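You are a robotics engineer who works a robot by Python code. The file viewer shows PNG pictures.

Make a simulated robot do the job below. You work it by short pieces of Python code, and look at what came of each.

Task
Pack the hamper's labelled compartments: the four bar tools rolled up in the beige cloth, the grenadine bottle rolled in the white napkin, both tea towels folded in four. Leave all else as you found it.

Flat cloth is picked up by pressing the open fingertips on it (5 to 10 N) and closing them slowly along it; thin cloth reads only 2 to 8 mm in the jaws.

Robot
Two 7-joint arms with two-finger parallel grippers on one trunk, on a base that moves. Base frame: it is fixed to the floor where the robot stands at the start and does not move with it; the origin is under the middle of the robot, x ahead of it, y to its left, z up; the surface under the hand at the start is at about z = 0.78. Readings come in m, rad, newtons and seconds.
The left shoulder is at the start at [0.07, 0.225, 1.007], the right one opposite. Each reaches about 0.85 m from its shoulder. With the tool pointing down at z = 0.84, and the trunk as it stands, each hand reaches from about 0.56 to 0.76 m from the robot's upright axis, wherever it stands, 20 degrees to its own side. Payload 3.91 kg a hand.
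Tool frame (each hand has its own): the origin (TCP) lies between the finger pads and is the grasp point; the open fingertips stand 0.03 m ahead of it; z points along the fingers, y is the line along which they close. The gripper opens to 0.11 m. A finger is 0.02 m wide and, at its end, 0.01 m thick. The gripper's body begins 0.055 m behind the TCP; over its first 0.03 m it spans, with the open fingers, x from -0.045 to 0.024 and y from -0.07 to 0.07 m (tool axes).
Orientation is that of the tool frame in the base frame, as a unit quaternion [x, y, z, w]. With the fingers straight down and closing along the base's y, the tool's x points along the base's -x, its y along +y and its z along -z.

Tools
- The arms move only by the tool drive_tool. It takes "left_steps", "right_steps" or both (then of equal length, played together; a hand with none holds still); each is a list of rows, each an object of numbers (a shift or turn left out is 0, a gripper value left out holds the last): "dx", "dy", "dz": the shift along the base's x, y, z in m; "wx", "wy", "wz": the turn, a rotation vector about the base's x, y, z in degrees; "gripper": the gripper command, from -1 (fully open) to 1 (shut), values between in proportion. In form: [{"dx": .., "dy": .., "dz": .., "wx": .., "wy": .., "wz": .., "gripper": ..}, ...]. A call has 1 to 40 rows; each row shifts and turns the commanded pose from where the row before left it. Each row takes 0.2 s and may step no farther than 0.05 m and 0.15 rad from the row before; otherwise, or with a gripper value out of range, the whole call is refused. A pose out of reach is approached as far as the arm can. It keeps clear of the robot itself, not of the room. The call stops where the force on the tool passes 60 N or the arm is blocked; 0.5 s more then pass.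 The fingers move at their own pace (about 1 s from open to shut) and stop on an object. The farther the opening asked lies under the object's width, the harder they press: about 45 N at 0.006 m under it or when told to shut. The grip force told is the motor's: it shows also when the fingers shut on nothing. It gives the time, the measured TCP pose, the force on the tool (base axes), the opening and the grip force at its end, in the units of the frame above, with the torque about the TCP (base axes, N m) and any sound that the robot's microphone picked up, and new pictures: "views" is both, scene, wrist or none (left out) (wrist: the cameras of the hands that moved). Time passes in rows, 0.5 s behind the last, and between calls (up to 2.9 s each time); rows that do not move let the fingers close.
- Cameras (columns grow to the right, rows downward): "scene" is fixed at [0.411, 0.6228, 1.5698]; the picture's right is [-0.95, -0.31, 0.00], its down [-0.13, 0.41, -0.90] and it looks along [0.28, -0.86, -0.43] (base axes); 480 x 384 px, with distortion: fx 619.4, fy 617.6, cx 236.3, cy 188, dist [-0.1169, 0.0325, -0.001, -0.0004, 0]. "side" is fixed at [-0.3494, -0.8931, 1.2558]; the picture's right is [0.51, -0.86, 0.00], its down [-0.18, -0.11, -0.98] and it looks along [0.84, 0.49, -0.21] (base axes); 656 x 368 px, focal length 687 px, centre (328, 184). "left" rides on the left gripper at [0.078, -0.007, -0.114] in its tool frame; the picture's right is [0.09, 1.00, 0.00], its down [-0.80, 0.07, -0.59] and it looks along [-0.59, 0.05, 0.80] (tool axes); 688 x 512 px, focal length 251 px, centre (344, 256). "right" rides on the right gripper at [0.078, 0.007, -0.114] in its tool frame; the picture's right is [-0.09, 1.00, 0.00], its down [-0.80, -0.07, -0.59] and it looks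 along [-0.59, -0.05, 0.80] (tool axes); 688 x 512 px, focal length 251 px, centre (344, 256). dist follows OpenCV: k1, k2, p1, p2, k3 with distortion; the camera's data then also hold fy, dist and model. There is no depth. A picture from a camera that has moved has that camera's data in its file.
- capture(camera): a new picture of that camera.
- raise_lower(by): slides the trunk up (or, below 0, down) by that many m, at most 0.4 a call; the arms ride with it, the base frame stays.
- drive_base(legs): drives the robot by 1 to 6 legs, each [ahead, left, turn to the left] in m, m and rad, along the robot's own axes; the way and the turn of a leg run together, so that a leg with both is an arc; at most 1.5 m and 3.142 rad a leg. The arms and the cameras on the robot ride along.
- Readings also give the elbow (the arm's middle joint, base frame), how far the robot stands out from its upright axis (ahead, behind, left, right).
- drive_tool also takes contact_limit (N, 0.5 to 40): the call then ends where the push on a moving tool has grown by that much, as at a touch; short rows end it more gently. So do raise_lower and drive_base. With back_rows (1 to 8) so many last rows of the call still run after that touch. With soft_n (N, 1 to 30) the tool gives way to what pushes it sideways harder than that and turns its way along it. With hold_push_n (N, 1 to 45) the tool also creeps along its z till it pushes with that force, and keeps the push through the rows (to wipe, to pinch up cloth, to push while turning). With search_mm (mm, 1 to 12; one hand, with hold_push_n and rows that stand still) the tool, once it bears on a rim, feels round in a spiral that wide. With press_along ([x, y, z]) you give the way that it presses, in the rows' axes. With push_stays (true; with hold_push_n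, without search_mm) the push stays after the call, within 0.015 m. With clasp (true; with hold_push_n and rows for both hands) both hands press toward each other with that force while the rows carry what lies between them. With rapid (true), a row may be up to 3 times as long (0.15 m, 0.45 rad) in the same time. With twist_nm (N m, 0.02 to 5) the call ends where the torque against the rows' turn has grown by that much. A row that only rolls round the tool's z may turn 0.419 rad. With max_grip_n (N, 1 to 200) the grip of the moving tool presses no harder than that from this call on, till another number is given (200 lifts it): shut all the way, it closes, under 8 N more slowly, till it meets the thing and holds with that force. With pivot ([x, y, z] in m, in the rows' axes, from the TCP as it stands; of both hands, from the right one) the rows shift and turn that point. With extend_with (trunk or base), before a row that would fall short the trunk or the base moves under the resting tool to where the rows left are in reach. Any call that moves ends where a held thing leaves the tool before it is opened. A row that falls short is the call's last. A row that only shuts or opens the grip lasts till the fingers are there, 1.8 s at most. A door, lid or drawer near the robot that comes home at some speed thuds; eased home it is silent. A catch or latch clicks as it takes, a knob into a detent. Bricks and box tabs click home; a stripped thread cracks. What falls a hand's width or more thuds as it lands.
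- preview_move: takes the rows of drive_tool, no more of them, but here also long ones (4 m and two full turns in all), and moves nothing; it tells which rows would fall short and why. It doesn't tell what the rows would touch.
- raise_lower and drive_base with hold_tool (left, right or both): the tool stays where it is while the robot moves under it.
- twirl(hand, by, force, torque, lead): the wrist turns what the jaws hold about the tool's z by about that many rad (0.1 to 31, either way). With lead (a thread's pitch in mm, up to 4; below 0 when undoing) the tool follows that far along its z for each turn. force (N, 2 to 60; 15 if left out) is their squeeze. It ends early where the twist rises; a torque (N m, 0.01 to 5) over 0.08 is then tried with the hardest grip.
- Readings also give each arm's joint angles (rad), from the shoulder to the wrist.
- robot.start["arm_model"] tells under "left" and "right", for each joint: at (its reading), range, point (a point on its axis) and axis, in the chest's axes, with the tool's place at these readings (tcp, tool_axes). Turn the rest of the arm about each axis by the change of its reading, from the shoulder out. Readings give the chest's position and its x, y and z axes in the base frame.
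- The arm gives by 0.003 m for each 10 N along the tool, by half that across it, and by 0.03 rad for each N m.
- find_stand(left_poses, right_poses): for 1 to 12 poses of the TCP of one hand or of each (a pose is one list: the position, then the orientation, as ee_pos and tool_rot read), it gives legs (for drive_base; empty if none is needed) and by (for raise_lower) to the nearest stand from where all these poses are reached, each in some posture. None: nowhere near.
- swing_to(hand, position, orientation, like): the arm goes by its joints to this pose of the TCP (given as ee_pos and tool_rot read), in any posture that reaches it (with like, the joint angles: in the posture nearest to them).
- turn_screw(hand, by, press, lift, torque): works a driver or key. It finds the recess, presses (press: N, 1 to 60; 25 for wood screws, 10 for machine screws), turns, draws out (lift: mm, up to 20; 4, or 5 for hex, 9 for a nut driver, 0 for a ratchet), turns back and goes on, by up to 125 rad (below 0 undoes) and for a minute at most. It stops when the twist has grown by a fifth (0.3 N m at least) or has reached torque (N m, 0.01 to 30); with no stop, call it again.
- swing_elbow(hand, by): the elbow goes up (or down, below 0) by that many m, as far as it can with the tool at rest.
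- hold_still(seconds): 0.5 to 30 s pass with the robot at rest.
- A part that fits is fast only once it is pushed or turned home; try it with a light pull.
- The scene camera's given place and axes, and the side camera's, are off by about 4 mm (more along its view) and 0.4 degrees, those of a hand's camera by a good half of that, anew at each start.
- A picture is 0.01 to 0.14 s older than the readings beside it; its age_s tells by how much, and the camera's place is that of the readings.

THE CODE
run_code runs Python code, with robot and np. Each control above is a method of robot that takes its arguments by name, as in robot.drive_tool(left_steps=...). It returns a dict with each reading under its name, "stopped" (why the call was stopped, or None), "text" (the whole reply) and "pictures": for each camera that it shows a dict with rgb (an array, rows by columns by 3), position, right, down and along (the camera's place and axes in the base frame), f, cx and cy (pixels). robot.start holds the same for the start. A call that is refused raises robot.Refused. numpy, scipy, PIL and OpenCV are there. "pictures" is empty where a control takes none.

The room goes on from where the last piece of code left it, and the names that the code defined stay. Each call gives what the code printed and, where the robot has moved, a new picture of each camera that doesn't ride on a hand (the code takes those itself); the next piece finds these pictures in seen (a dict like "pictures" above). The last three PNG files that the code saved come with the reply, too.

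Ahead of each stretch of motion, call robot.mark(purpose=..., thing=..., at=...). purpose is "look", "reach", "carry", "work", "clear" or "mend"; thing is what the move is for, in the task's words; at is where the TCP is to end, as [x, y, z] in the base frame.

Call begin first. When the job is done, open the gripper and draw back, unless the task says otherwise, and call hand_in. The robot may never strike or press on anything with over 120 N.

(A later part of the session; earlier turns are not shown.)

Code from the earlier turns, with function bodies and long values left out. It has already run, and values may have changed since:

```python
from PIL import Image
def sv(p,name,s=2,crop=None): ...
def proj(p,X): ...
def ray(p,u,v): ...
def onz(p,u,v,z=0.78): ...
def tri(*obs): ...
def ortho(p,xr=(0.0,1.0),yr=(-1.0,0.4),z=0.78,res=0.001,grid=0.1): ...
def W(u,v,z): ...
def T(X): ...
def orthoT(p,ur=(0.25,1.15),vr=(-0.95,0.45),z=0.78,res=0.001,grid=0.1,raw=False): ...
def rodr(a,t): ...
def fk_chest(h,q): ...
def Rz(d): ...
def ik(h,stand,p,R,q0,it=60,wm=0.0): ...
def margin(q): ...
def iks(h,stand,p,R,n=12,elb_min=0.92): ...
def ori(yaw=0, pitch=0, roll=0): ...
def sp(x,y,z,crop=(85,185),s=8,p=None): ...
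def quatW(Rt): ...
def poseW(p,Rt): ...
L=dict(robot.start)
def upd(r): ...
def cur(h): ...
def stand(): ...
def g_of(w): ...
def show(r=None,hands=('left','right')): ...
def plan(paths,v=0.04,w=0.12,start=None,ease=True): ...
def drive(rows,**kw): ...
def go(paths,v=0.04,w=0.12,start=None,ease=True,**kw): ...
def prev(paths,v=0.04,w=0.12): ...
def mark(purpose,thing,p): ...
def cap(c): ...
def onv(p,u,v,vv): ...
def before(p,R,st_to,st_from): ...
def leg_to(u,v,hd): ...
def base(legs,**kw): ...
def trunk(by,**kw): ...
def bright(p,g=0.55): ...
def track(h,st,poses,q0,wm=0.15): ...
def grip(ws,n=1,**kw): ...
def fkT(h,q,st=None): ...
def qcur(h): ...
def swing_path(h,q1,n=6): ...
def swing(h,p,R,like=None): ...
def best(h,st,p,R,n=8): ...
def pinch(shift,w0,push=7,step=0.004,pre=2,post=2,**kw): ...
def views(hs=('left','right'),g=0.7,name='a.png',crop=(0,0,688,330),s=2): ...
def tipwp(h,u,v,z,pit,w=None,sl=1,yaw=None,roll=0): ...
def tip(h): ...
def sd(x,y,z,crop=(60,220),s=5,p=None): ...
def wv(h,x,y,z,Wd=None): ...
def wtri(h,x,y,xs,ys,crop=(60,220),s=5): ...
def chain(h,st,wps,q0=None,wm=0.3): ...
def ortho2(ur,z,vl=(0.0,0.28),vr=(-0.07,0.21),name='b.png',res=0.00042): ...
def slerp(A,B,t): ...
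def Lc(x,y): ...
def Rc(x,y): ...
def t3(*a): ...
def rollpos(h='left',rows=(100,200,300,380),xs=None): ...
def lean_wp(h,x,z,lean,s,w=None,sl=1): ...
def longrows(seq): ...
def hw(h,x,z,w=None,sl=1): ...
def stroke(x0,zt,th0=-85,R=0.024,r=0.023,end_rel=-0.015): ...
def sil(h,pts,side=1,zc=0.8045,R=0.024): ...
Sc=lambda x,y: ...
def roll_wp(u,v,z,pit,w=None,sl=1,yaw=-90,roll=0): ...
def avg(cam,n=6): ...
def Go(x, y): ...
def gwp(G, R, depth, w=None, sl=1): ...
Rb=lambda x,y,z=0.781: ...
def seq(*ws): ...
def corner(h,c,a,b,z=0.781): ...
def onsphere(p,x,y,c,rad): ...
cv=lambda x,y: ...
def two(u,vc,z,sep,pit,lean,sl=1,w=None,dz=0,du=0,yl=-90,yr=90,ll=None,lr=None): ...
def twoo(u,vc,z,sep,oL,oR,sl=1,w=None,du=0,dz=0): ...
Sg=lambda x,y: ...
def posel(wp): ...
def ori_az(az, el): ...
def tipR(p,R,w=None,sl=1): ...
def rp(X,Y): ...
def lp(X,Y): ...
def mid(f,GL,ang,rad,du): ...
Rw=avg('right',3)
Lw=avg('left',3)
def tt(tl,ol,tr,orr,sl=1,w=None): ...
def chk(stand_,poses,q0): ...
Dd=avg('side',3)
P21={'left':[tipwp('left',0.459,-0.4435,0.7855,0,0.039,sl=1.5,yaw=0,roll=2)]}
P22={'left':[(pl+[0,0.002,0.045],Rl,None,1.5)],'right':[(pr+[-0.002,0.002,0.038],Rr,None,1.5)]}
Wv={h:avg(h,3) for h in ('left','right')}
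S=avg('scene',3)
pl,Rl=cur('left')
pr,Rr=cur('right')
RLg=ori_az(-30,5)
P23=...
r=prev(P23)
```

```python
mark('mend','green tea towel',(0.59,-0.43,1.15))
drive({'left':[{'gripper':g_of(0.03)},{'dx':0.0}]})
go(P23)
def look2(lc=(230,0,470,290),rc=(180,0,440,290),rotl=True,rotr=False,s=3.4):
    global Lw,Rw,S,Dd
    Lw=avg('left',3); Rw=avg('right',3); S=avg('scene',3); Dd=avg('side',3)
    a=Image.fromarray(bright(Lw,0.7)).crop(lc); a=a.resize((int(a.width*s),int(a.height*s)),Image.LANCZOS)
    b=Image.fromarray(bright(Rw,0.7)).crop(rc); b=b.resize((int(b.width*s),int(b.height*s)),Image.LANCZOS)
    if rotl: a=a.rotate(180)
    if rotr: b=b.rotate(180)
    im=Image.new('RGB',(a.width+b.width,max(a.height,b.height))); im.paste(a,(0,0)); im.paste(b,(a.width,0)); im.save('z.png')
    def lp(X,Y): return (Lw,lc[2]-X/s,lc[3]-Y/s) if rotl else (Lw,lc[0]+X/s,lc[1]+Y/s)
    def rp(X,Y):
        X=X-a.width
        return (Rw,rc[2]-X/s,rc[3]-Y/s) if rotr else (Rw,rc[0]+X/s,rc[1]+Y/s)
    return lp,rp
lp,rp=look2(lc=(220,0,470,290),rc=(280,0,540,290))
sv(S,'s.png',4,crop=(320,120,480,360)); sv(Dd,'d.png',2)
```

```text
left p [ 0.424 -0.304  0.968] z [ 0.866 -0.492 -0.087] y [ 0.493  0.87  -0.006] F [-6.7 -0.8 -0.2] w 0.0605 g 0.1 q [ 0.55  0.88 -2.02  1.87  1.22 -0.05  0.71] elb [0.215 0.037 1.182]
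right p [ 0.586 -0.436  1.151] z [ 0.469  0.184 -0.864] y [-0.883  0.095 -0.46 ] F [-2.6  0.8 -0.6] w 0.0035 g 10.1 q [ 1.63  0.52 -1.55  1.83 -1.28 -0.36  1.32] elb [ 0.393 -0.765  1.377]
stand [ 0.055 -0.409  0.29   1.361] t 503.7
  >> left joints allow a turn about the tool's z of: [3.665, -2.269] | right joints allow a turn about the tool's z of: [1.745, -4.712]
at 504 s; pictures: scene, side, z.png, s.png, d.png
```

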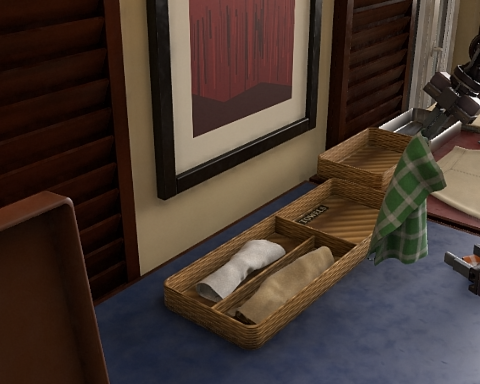

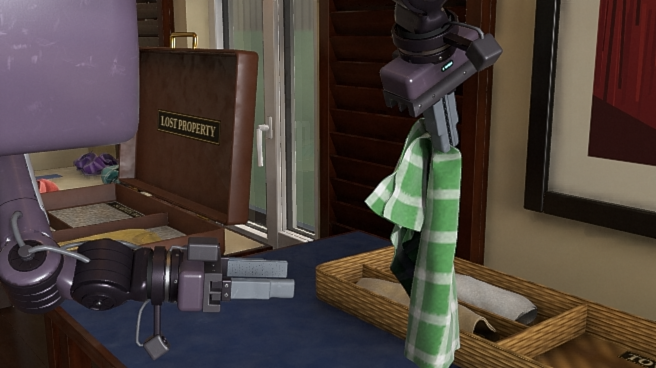

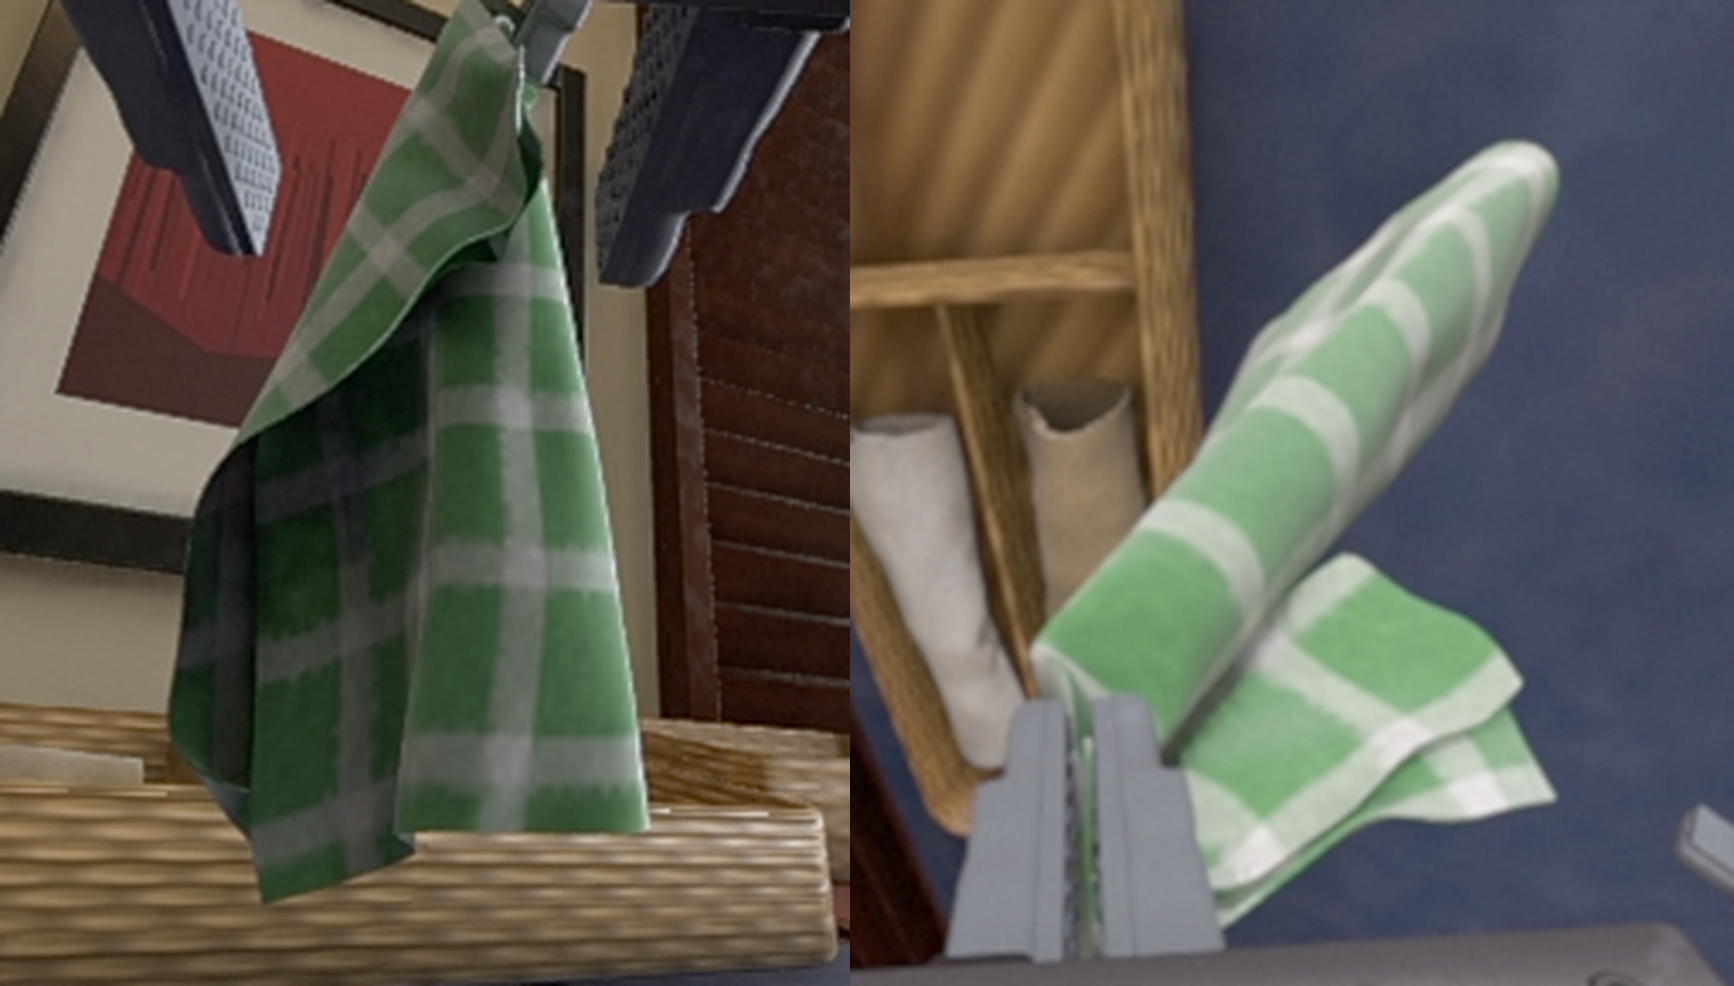

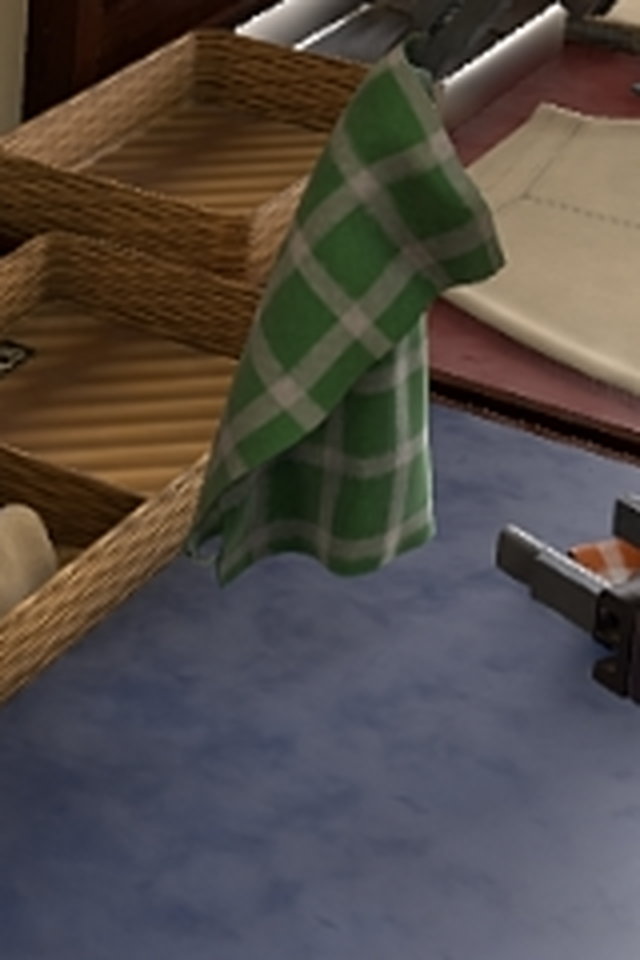

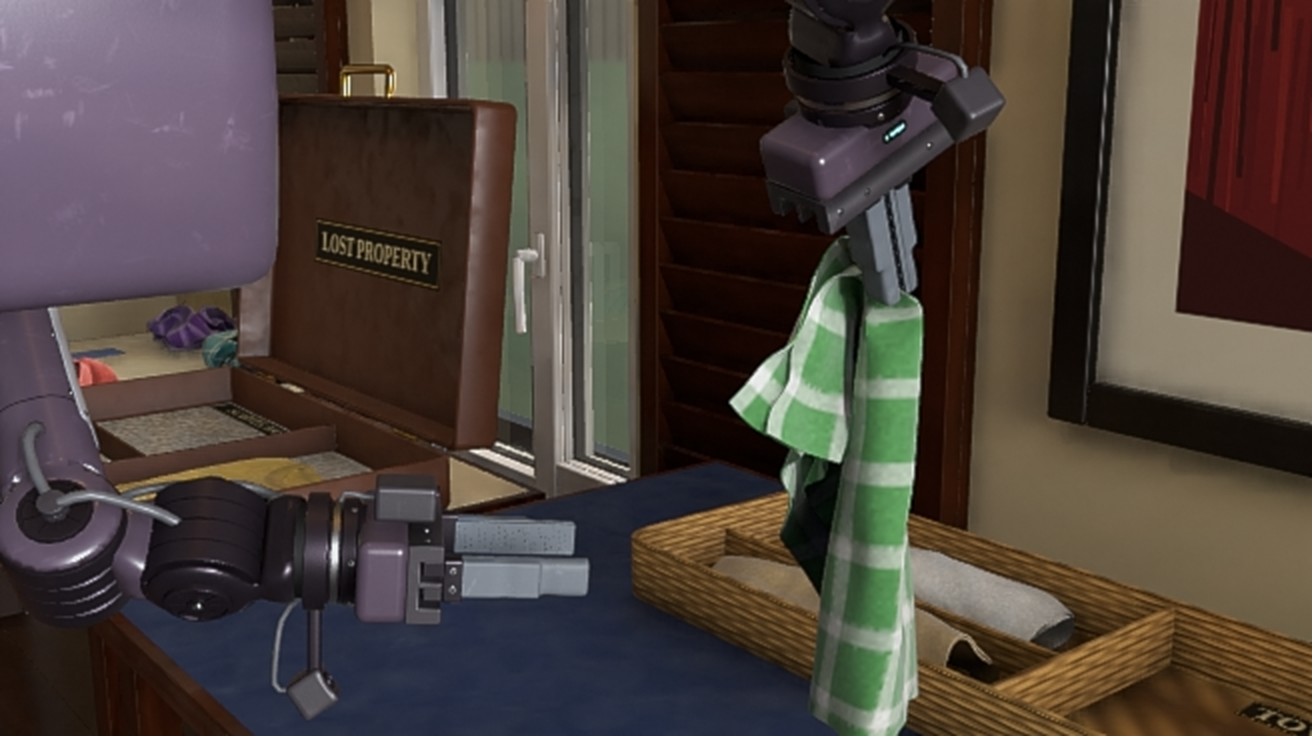

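```python
print('B',t3(rp(1556,798),(Dd,729/2,403/2)), t3(rp(1556,798),lp(520,48)))
print('D',t3(rp(1522,682),(Dd,764/2,432/2)))
print('D2',t3(rp(1345,555),(Dd,840/2,462/2)), t3(rp(1345,555),lp(495,260)))
print('Bs',t3(rp(1485,812),(Dd,765/2,365/2)))
print('Ds',t3(rp(1415,745),(Dd,788/2,385/2)))
Image.fromarray(bright(Lw,0.55)).crop((290,200,360,310)).resize((840,1320),Image.LANCZOS).rotate(180).save('l.png')
sv(Dd,'d.png',10,crop=(355,110,470,250))
print(tip('right'))
```

```text
B (array([ 0.514, -0.378,  1.061]), array([0.002, 0.002])) (array([ 0.515, -0.383,  1.071]), array([0.005, 0.005]))
D (array([ 0.527, -0.397,  1.044]), array([0.002, 0.002]))
D2 (array([ 0.574, -0.413,  1.022]), array([0.002, 0.002])) (array([ 0.575, -0.414,  1.024]), array([0.002, 0.002]))
Bs (array([ 0.528, -0.393,  1.085]), array([0.001, 0.001]))
Ds (array([ 0.545, -0.396,  1.071]), array([0.001, 0.001]))
[ 0.6   -0.43   1.125]
at 504 s; pictures: l.png, d.png
```

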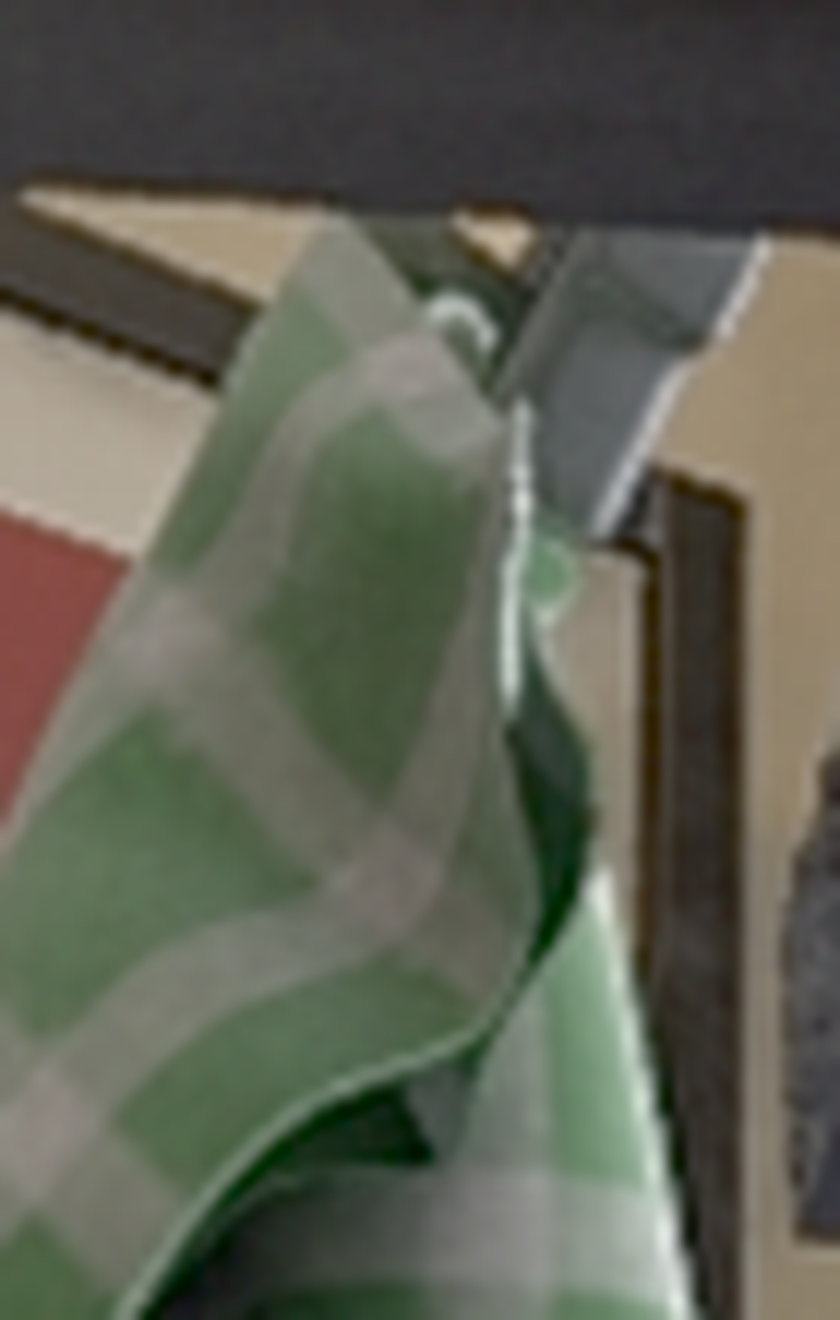

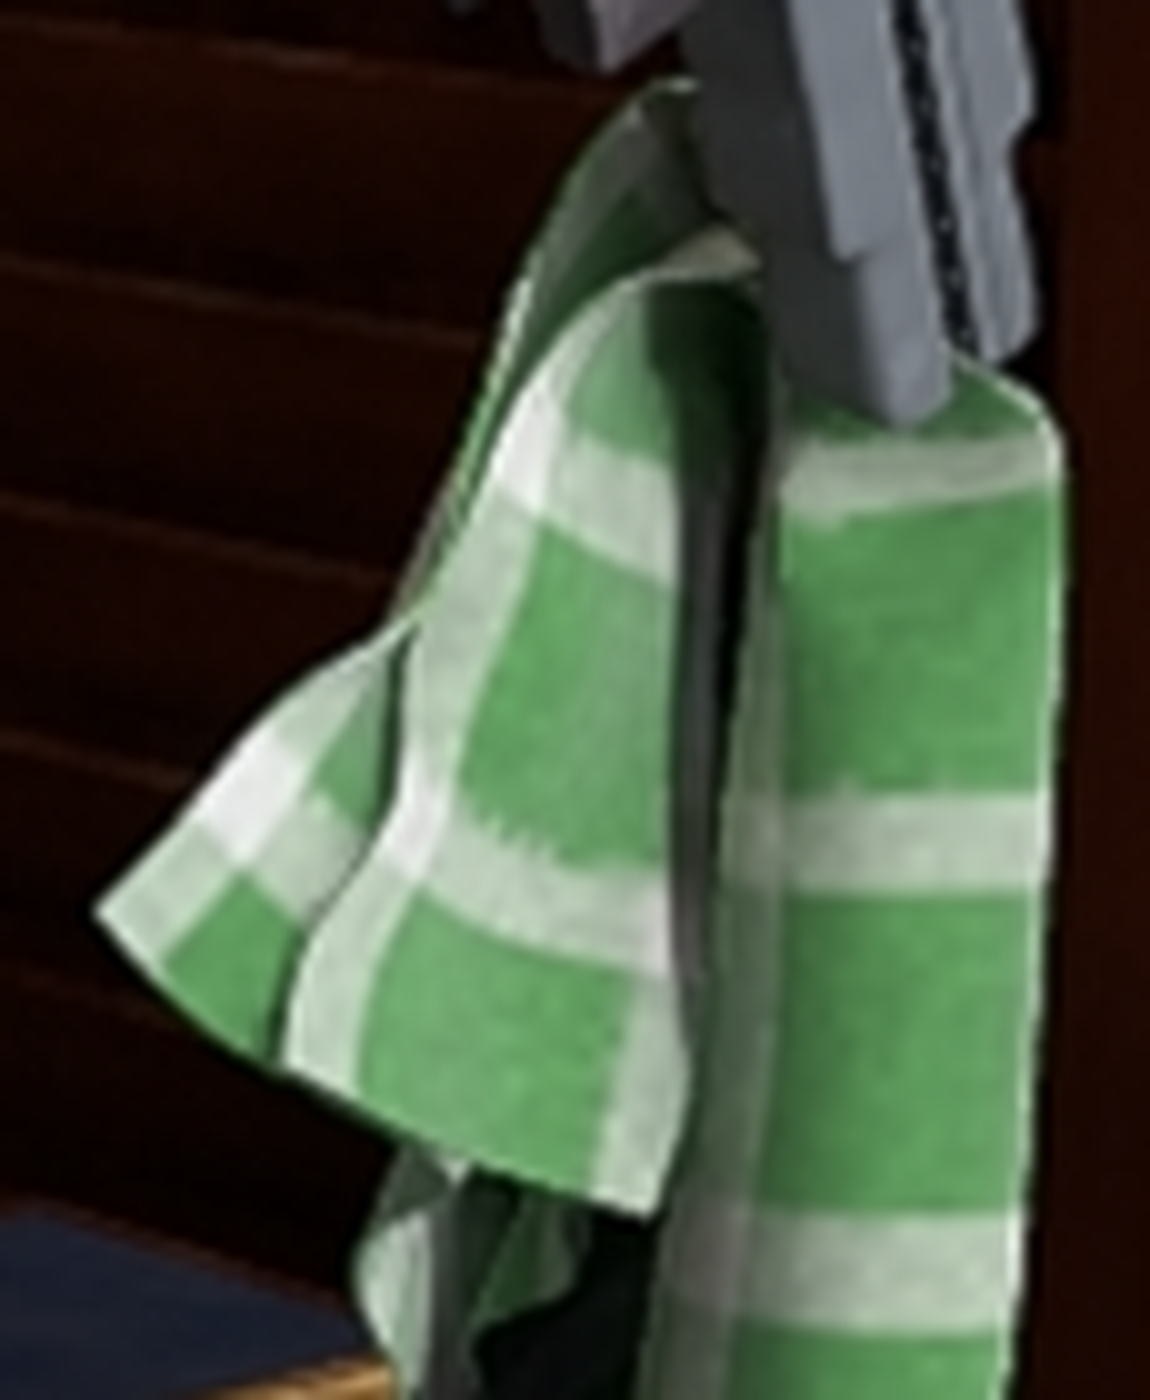

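```python
Rg=ori_az(-25,0); tp=np.array([0.552,-0.401,1.053])
P24={'left':[tipR(tp-0.075*Rg[:,2]+[0,0,-0.012],Rg,0.04),tipR(tp-0.04*Rg[:,2],Rg,0.036,1.2),tipR(tp,Rg,0.036,1.6)]}
r=prev(P24)
if 'fall short' not in r['text']:
    mark('reach','green tea towel',tp-0.03*Rg[:,2])
    go(P24)
    lp,rp=look2(lc=(250,80,440,290),rc=(320,100,540,290),s=4)
    sv(Dd,'d.png',7,crop=(325,110,470,250)); print(tip('left'))
```

```text
rows 8
every row is in reach
left p [ 0.525 -0.389  1.053] z [ 0.904 -0.427  0.   ] y [0.427 0.904 0.003] F [-5.3 -1.4 -1.8] w 0.0367 g 0.1 q [ 0.67  0.67 -1.8   1.88  1.1  -0.31  0.61] elb [ 0.266 -0.012  1.164]
stand [ 0.055 -0.41   0.29   1.361] t 507.1
  >> left joints allow a turn about the tool's z of: [3.84, -3.142]
[ 0.552 -0.402  1.053]
at 507 s; pictures: scene, side, z.png, d.png
```

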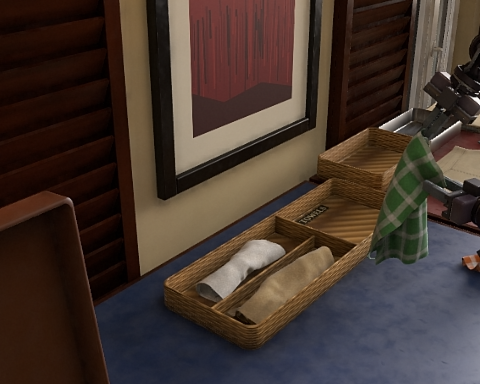

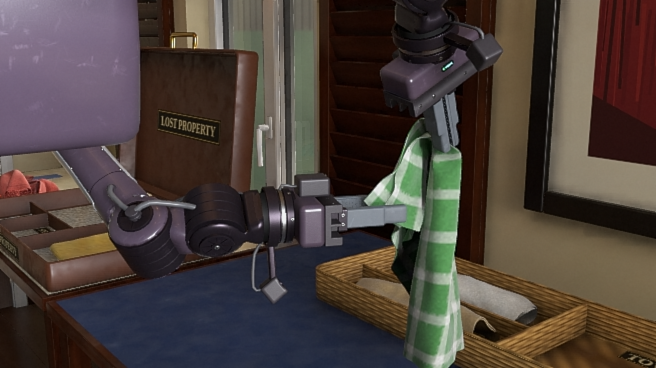

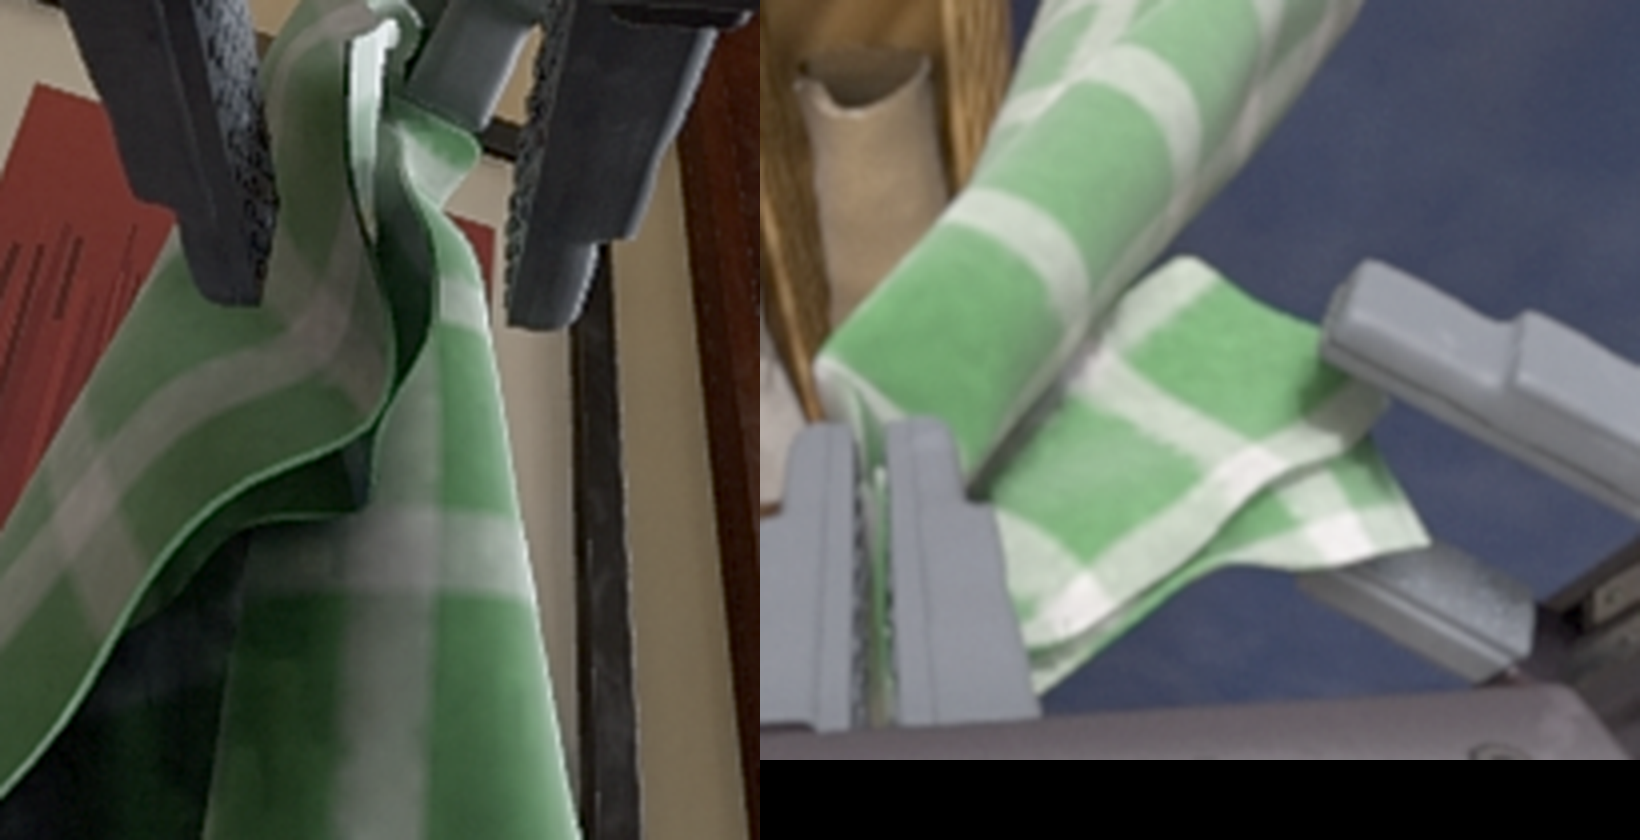

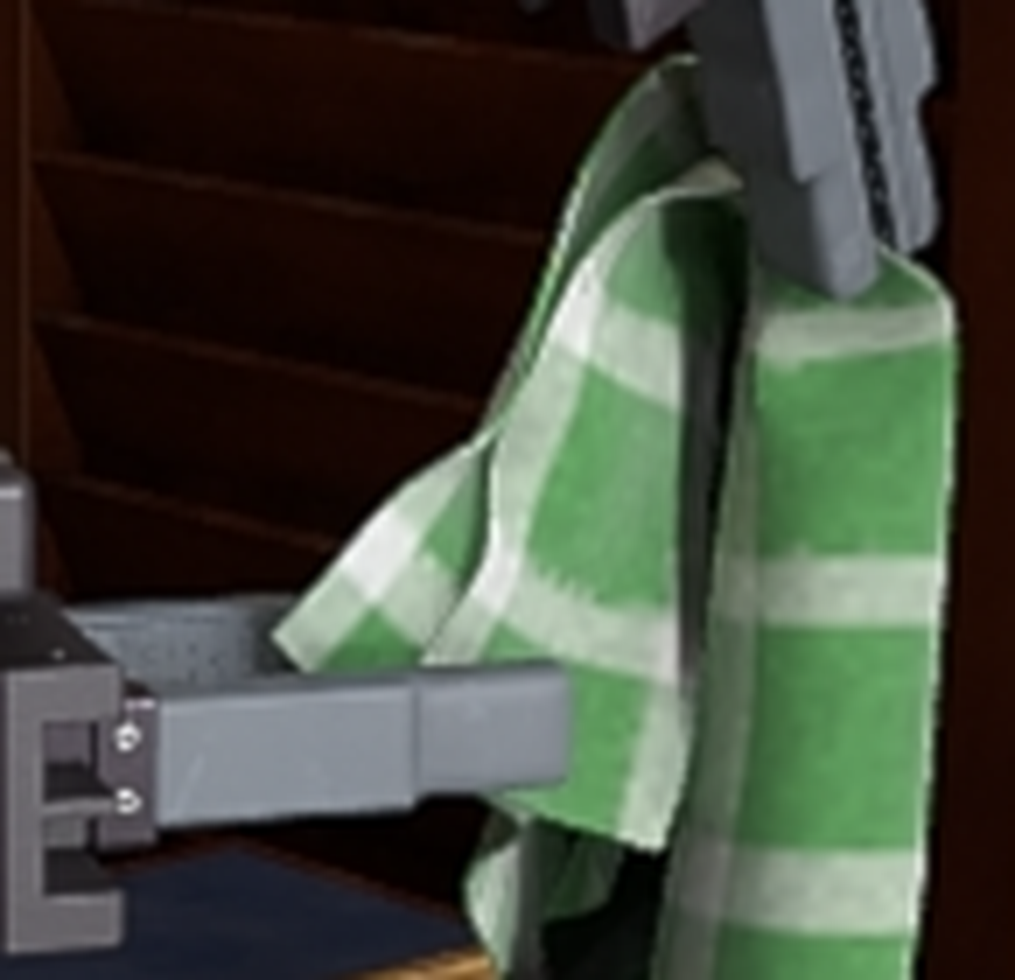

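```python
r=drive({'left':[{'gripper':1.0},{'dx':0.0},{'dx':0.0}]}); show(r,('left',))
fin=two(0.58,-0.365,1.14,0.14,25,14)
Rl0=cur('left')[1]; Rr0=cur('right')[1]
m1={'left':gwp((0.545,-0.345,1.075),slerp(Rl0,fin['left'][1],0.4),0.010),'right':gwp((0.592,-0.433,1.135),slerp(Rr0,fin['right'][1],0.4),0.008)}
P25=seq(m1,fin)
r=prev(P25)
if 'fall short' not in r['text'] and L['left_gripper_width']>0.001:
    mark('carry','green tea towel',(0.57,-0.365,1.16))
    go(P25)
    Wv=views(['left','right'],crop=(0,0,688,400),s=1.7)
    S=avg('scene',3); Dd=avg('side',3); sv(S,'s.png',4,crop=(320,100,480,340)); sv(Dd,'d.png',4,crop=(250,60,520,368))
```

```text
left p [ 0.525 -0.39   1.053] z [ 0.903 -0.429  0.   ] y [0.429 0.903 0.003] F [-5.1 -1.2 -1.4] w 0.0028 g 44.7 q [ 0.67  0.67 -1.8   1.88  1.09 -0.32  0.62] elb [ 0.266 -0.013  1.165]
stand [ 0.055 -0.41   0.29   1.361] t 508.2
  >> left joints allow a turn about the tool's z of: [3.84, -3.142]
rows 15
every row is in reach
left p [ 0.571 -0.29   1.157] z [ 0.426 -0.223 -0.877] y [0.905 0.105 0.413] F [-2.3 -1.2 -0.9] w 0.0028 g 45.2 q [ 1.68  0.84 -1.58  1.99 -1.2  -0.22  1.17] elb [0.331 0.027 1.383]
right p [ 0.571 -0.439  1.159] z [ 0.416  0.224 -0.881] y [-0.909  0.098 -0.404] F [-1.6  2.2 -0.2] w 0.0035 g 10.8 q [ 1.69  0.57 -1.58  1.89 -1.25 -0.26  1.35] elb [ 0.385 -0.776  1.391]
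stand [ 0.056 -0.409  0.29   1.36 ] t 511.7
  >> left joints allow a turn about the tool's z of: [4.363, -1.92] | right joints allow a turn about the tool's z of: [1.745, -4.712]
at 513 s; pictures: scene, side, a.png, s.png, d.png
```

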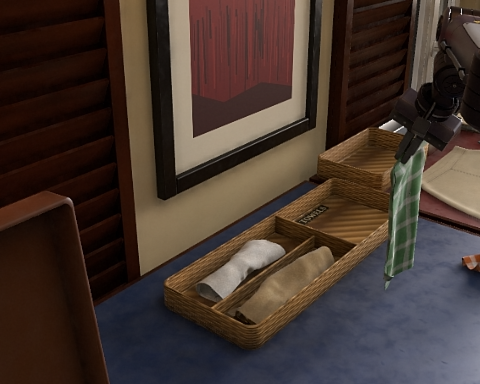

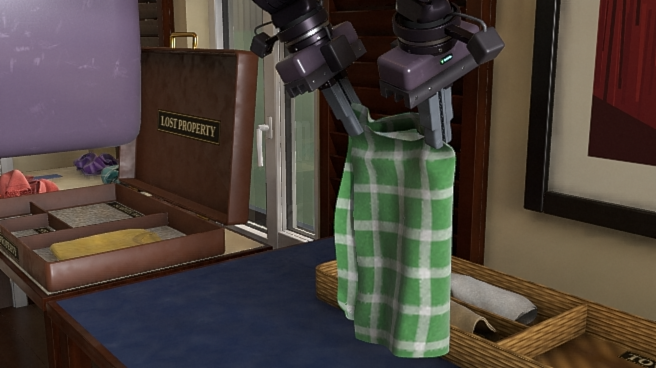

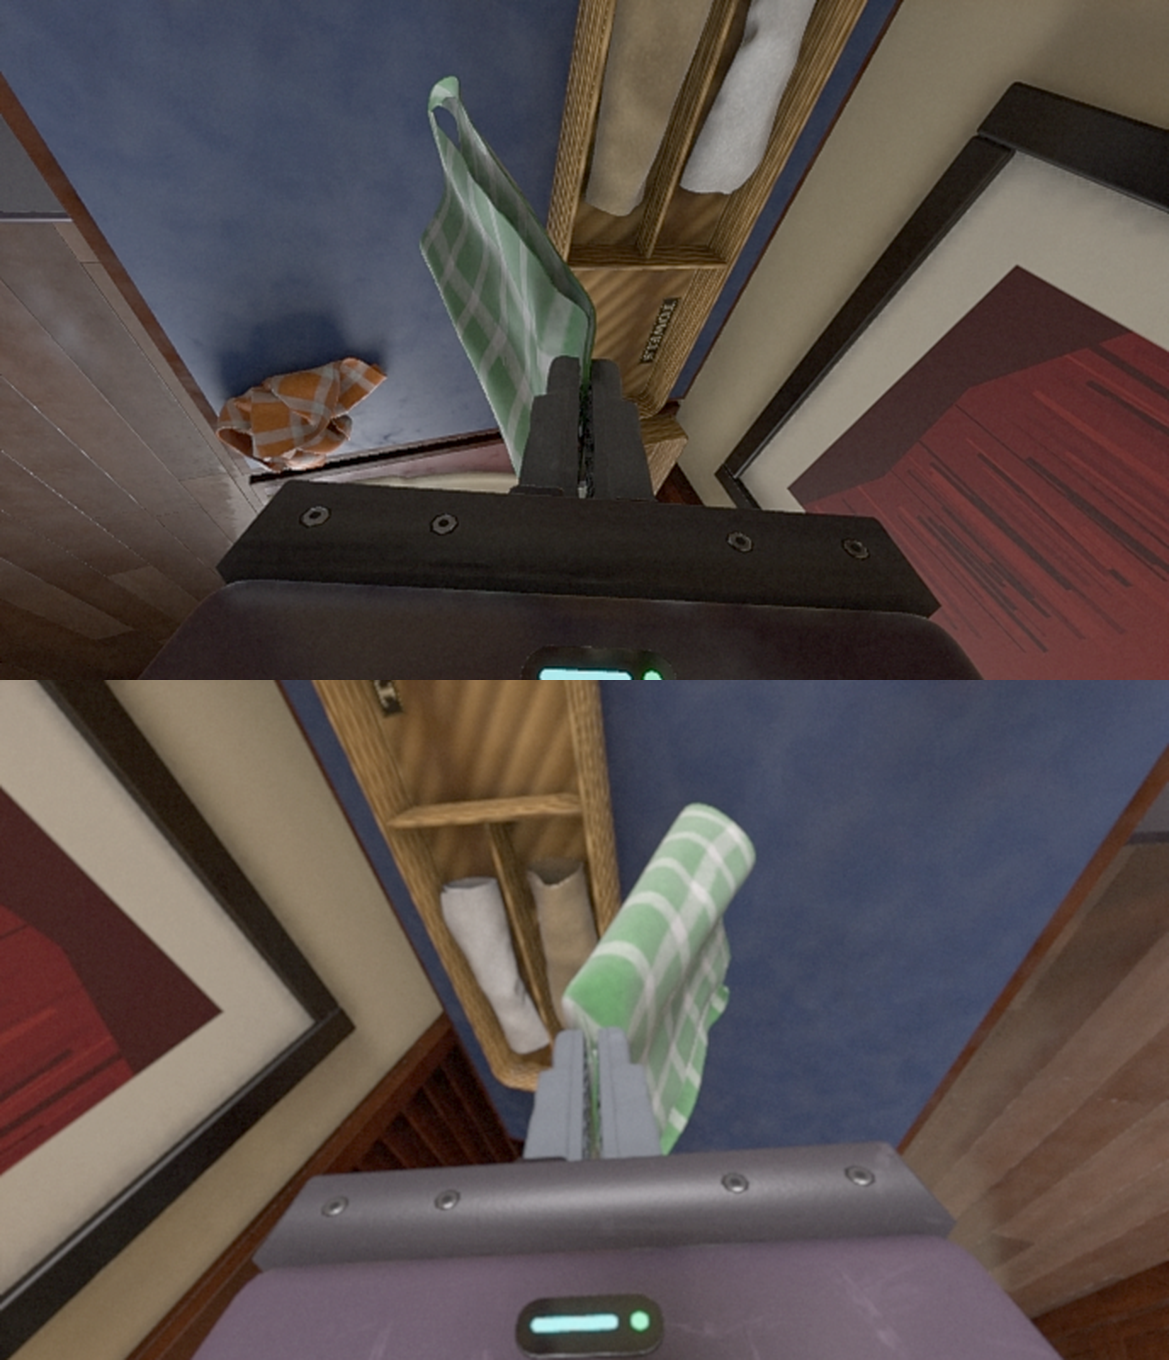

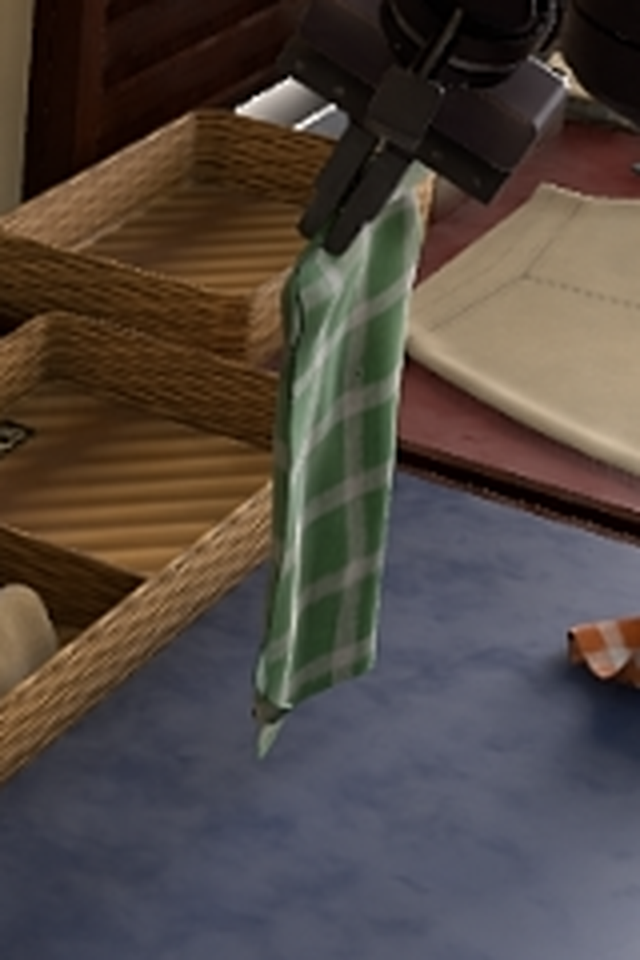

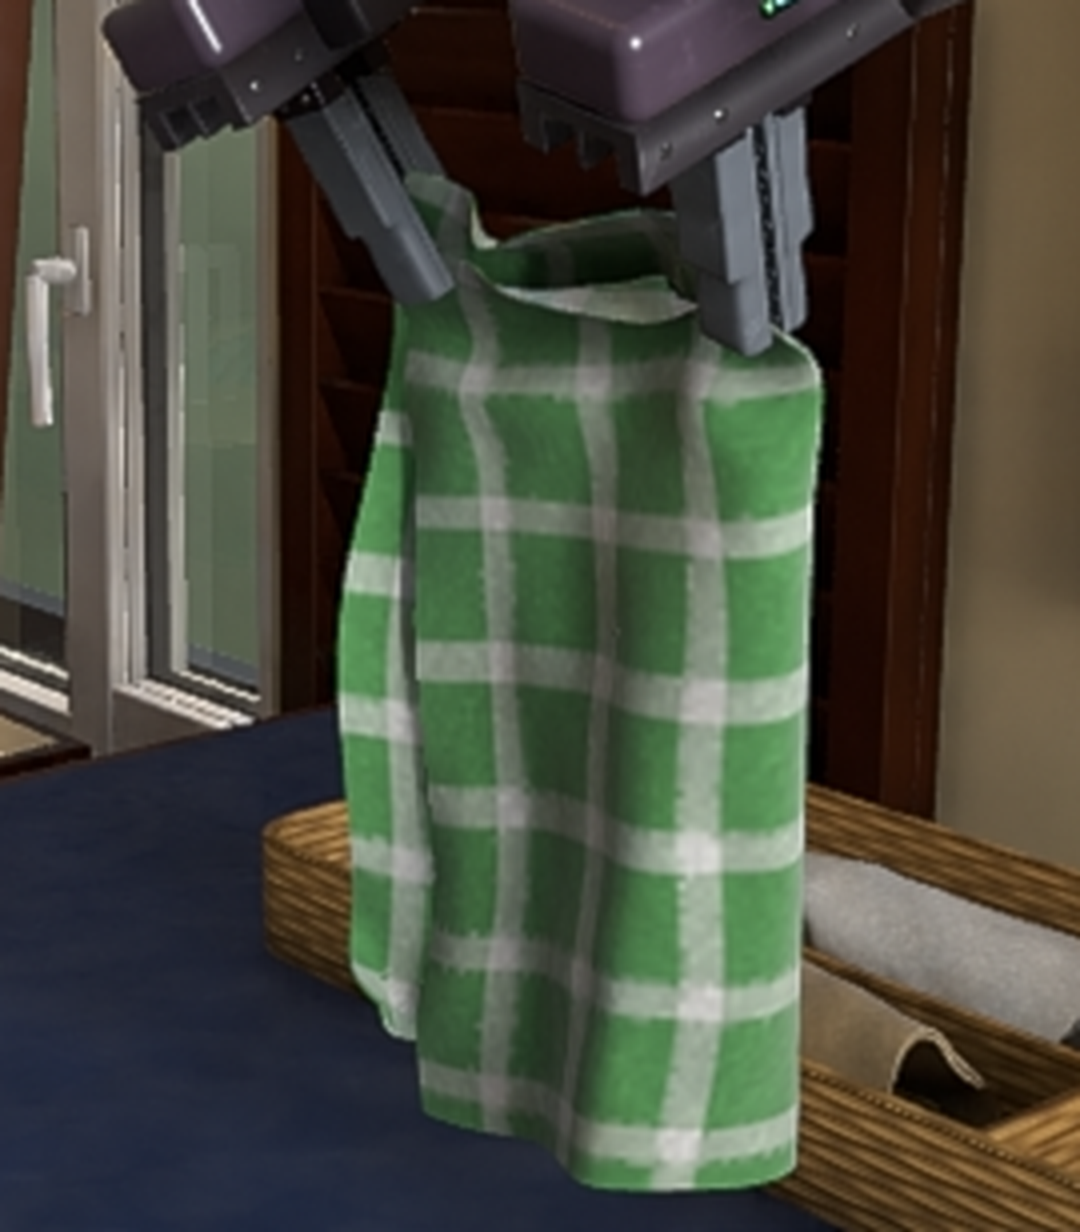

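```python
print('bottom fold',t3((Wv['right'],730/1.7,(825-680)/1.7),(Dd,250+740/4,60+1188/4)))
print('bottom left',t3((S,320+262/4,100+757/4),(Wv['left'],452/1.7,78/1.7)),t3((S,320+262/4,100+757/4),(Dd,250+395/4,60+1035/4)))
print('E',t3((S,320+285/4,100+712/4),(Dd,250+425/4,60+1112/4)))
st=stand(); q0={'left':np.array(L['left_joint angles']),'right':np.array(L['right_joint angles'])}
vcT=-0.54
lay=[two(0.74,vcT,1.15,0.147,25,14),two(0.745,vcT,1.08,0.147,22,14),two(0.84,vcT,1.01,0.147,22,13),two(0.94,vcT,0.92,0.147,32,12),two(0.86,vcT,0.87,0.147,25,12),two(0.79,vcT,0.81,0.147,15,12)]
for s in [(0.2,-0.43,-8,1.36),(0.21,-0.43,-5,1.36),(0.22,-0.42,-8,1.36),(0.22,-0.44,-5,1.36),(0.23,-0.42,-5,1.36)]:
    print(s,np.hypot(s[0]-0.37,s[1]+0.72).round(3),chk(s,lay,q0).round(3))
```

```text
bottom fold (array([ 0.586, -0.424,  0.859]), array([0.007, 0.007]))
bottom left (array([ 0.588, -0.275,  0.852]), array([0.009, 0.009])) (array([ 0.58 , -0.272,  0.857]), array([0.003, 0.003]))
E (array([ 0.576, -0.307,  0.853]), array([0.011, 0.011]))
(0.2, -0.43, -8, 1.36) 0.336 [0. 0. 0. 0. 0. 0.]
(0.21, -0.43, -5, 1.36) 0.331 [0. 0. 0. 0. 0. 0.]
(0.22, -0.42, -8, 1.36) 0.335 [0. 0. 0. 0. 0. 0.]
(0.22, -0.44, -5, 1.36) 0.318 [0. 0. 0. 0. 0. 0.]
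(0.23, -0.42, -5, 1.36) 0.331 [0. 0. 0. 0. 0. 0.]
at 513 s; pictures: none, as the robot has not moved
```

```python
mark('carry','green tea towel',(0.735,-0.545,1.15))
base([leg_to(0.205,-0.43,-6)])
vcT=-0.548
P26=seq(two(0.748,vcT,1.135,0.147,25,14,sl=1.8))
r=prev(P26)
if 'fall short' not in r['text']:
    go(P26)
    Wv=views(['left','right'],crop=(0,0,688,400),s=1.7)
    S=avg('scene',3); Dd=avg('side',3); sv(S,'s.png',4,crop=(270,80,450,290)); sv(Dd,'d.png',3,crop=(380,60,656,368))
```

```text
left p [ 0.73  -0.366  1.156] z [ 0.396 -0.269 -0.878] y [0.912 0.008 0.409] F [-1.6 -0.7  1.3] w 0.0028 g 45.1 q [ 1.68  0.83 -1.58  1.98 -1.2  -0.22  1.17] elb [ 0.523 -0.025  1.383]
right p [ 0.714 -0.514  1.158] z [ 0.435  0.18  -0.882] y [-0.895  0.195 -0.401] F [-2.3  1.8 -1.3] w 0.0035 g 10.9 q [ 1.69  0.57 -1.58  1.88 -1.25 -0.26  1.35] elb [ 0.491 -0.829  1.391]
stand [ 0.205 -0.429 -5.669  1.36 ] t 514.8
[0.0397, -0.4732, -0.448] [0.55, 0.26, 0.5, 0.43]
rows 8
every row is in reach
left p [ 0.738 -0.472  1.153] z [ 0.425 -0.225 -0.877] y [0.905 0.104 0.412] F [-1.2 -3.  -1.5] w 0.0028 g 45.1 q [ 1.68  0.44 -1.59  1.76 -1.27 -0.3   1.44] elb [ 0.576 -0.129  1.389]
right p [ 0.738 -0.627  1.155] z [ 0.426  0.224 -0.877] y [-0.905  0.108 -0.412] F [-2.3  3.7 -0.2] w 0.0035 g 10.9 q [ 1.65  0.88 -1.57  1.85 -1.15 -0.13  0.92] elb [ 0.429 -0.897  1.377]
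stand [ 0.203 -0.43  -5.669  1.36 ] t 516.9
  >> left joints allow a turn about the tool's z of: [4.887, -1.571] | right joints allow a turn about the tool's z of: [2.094, -4.189]
at 518 s; pictures: scene, side, a.png, s.png, d.png
```

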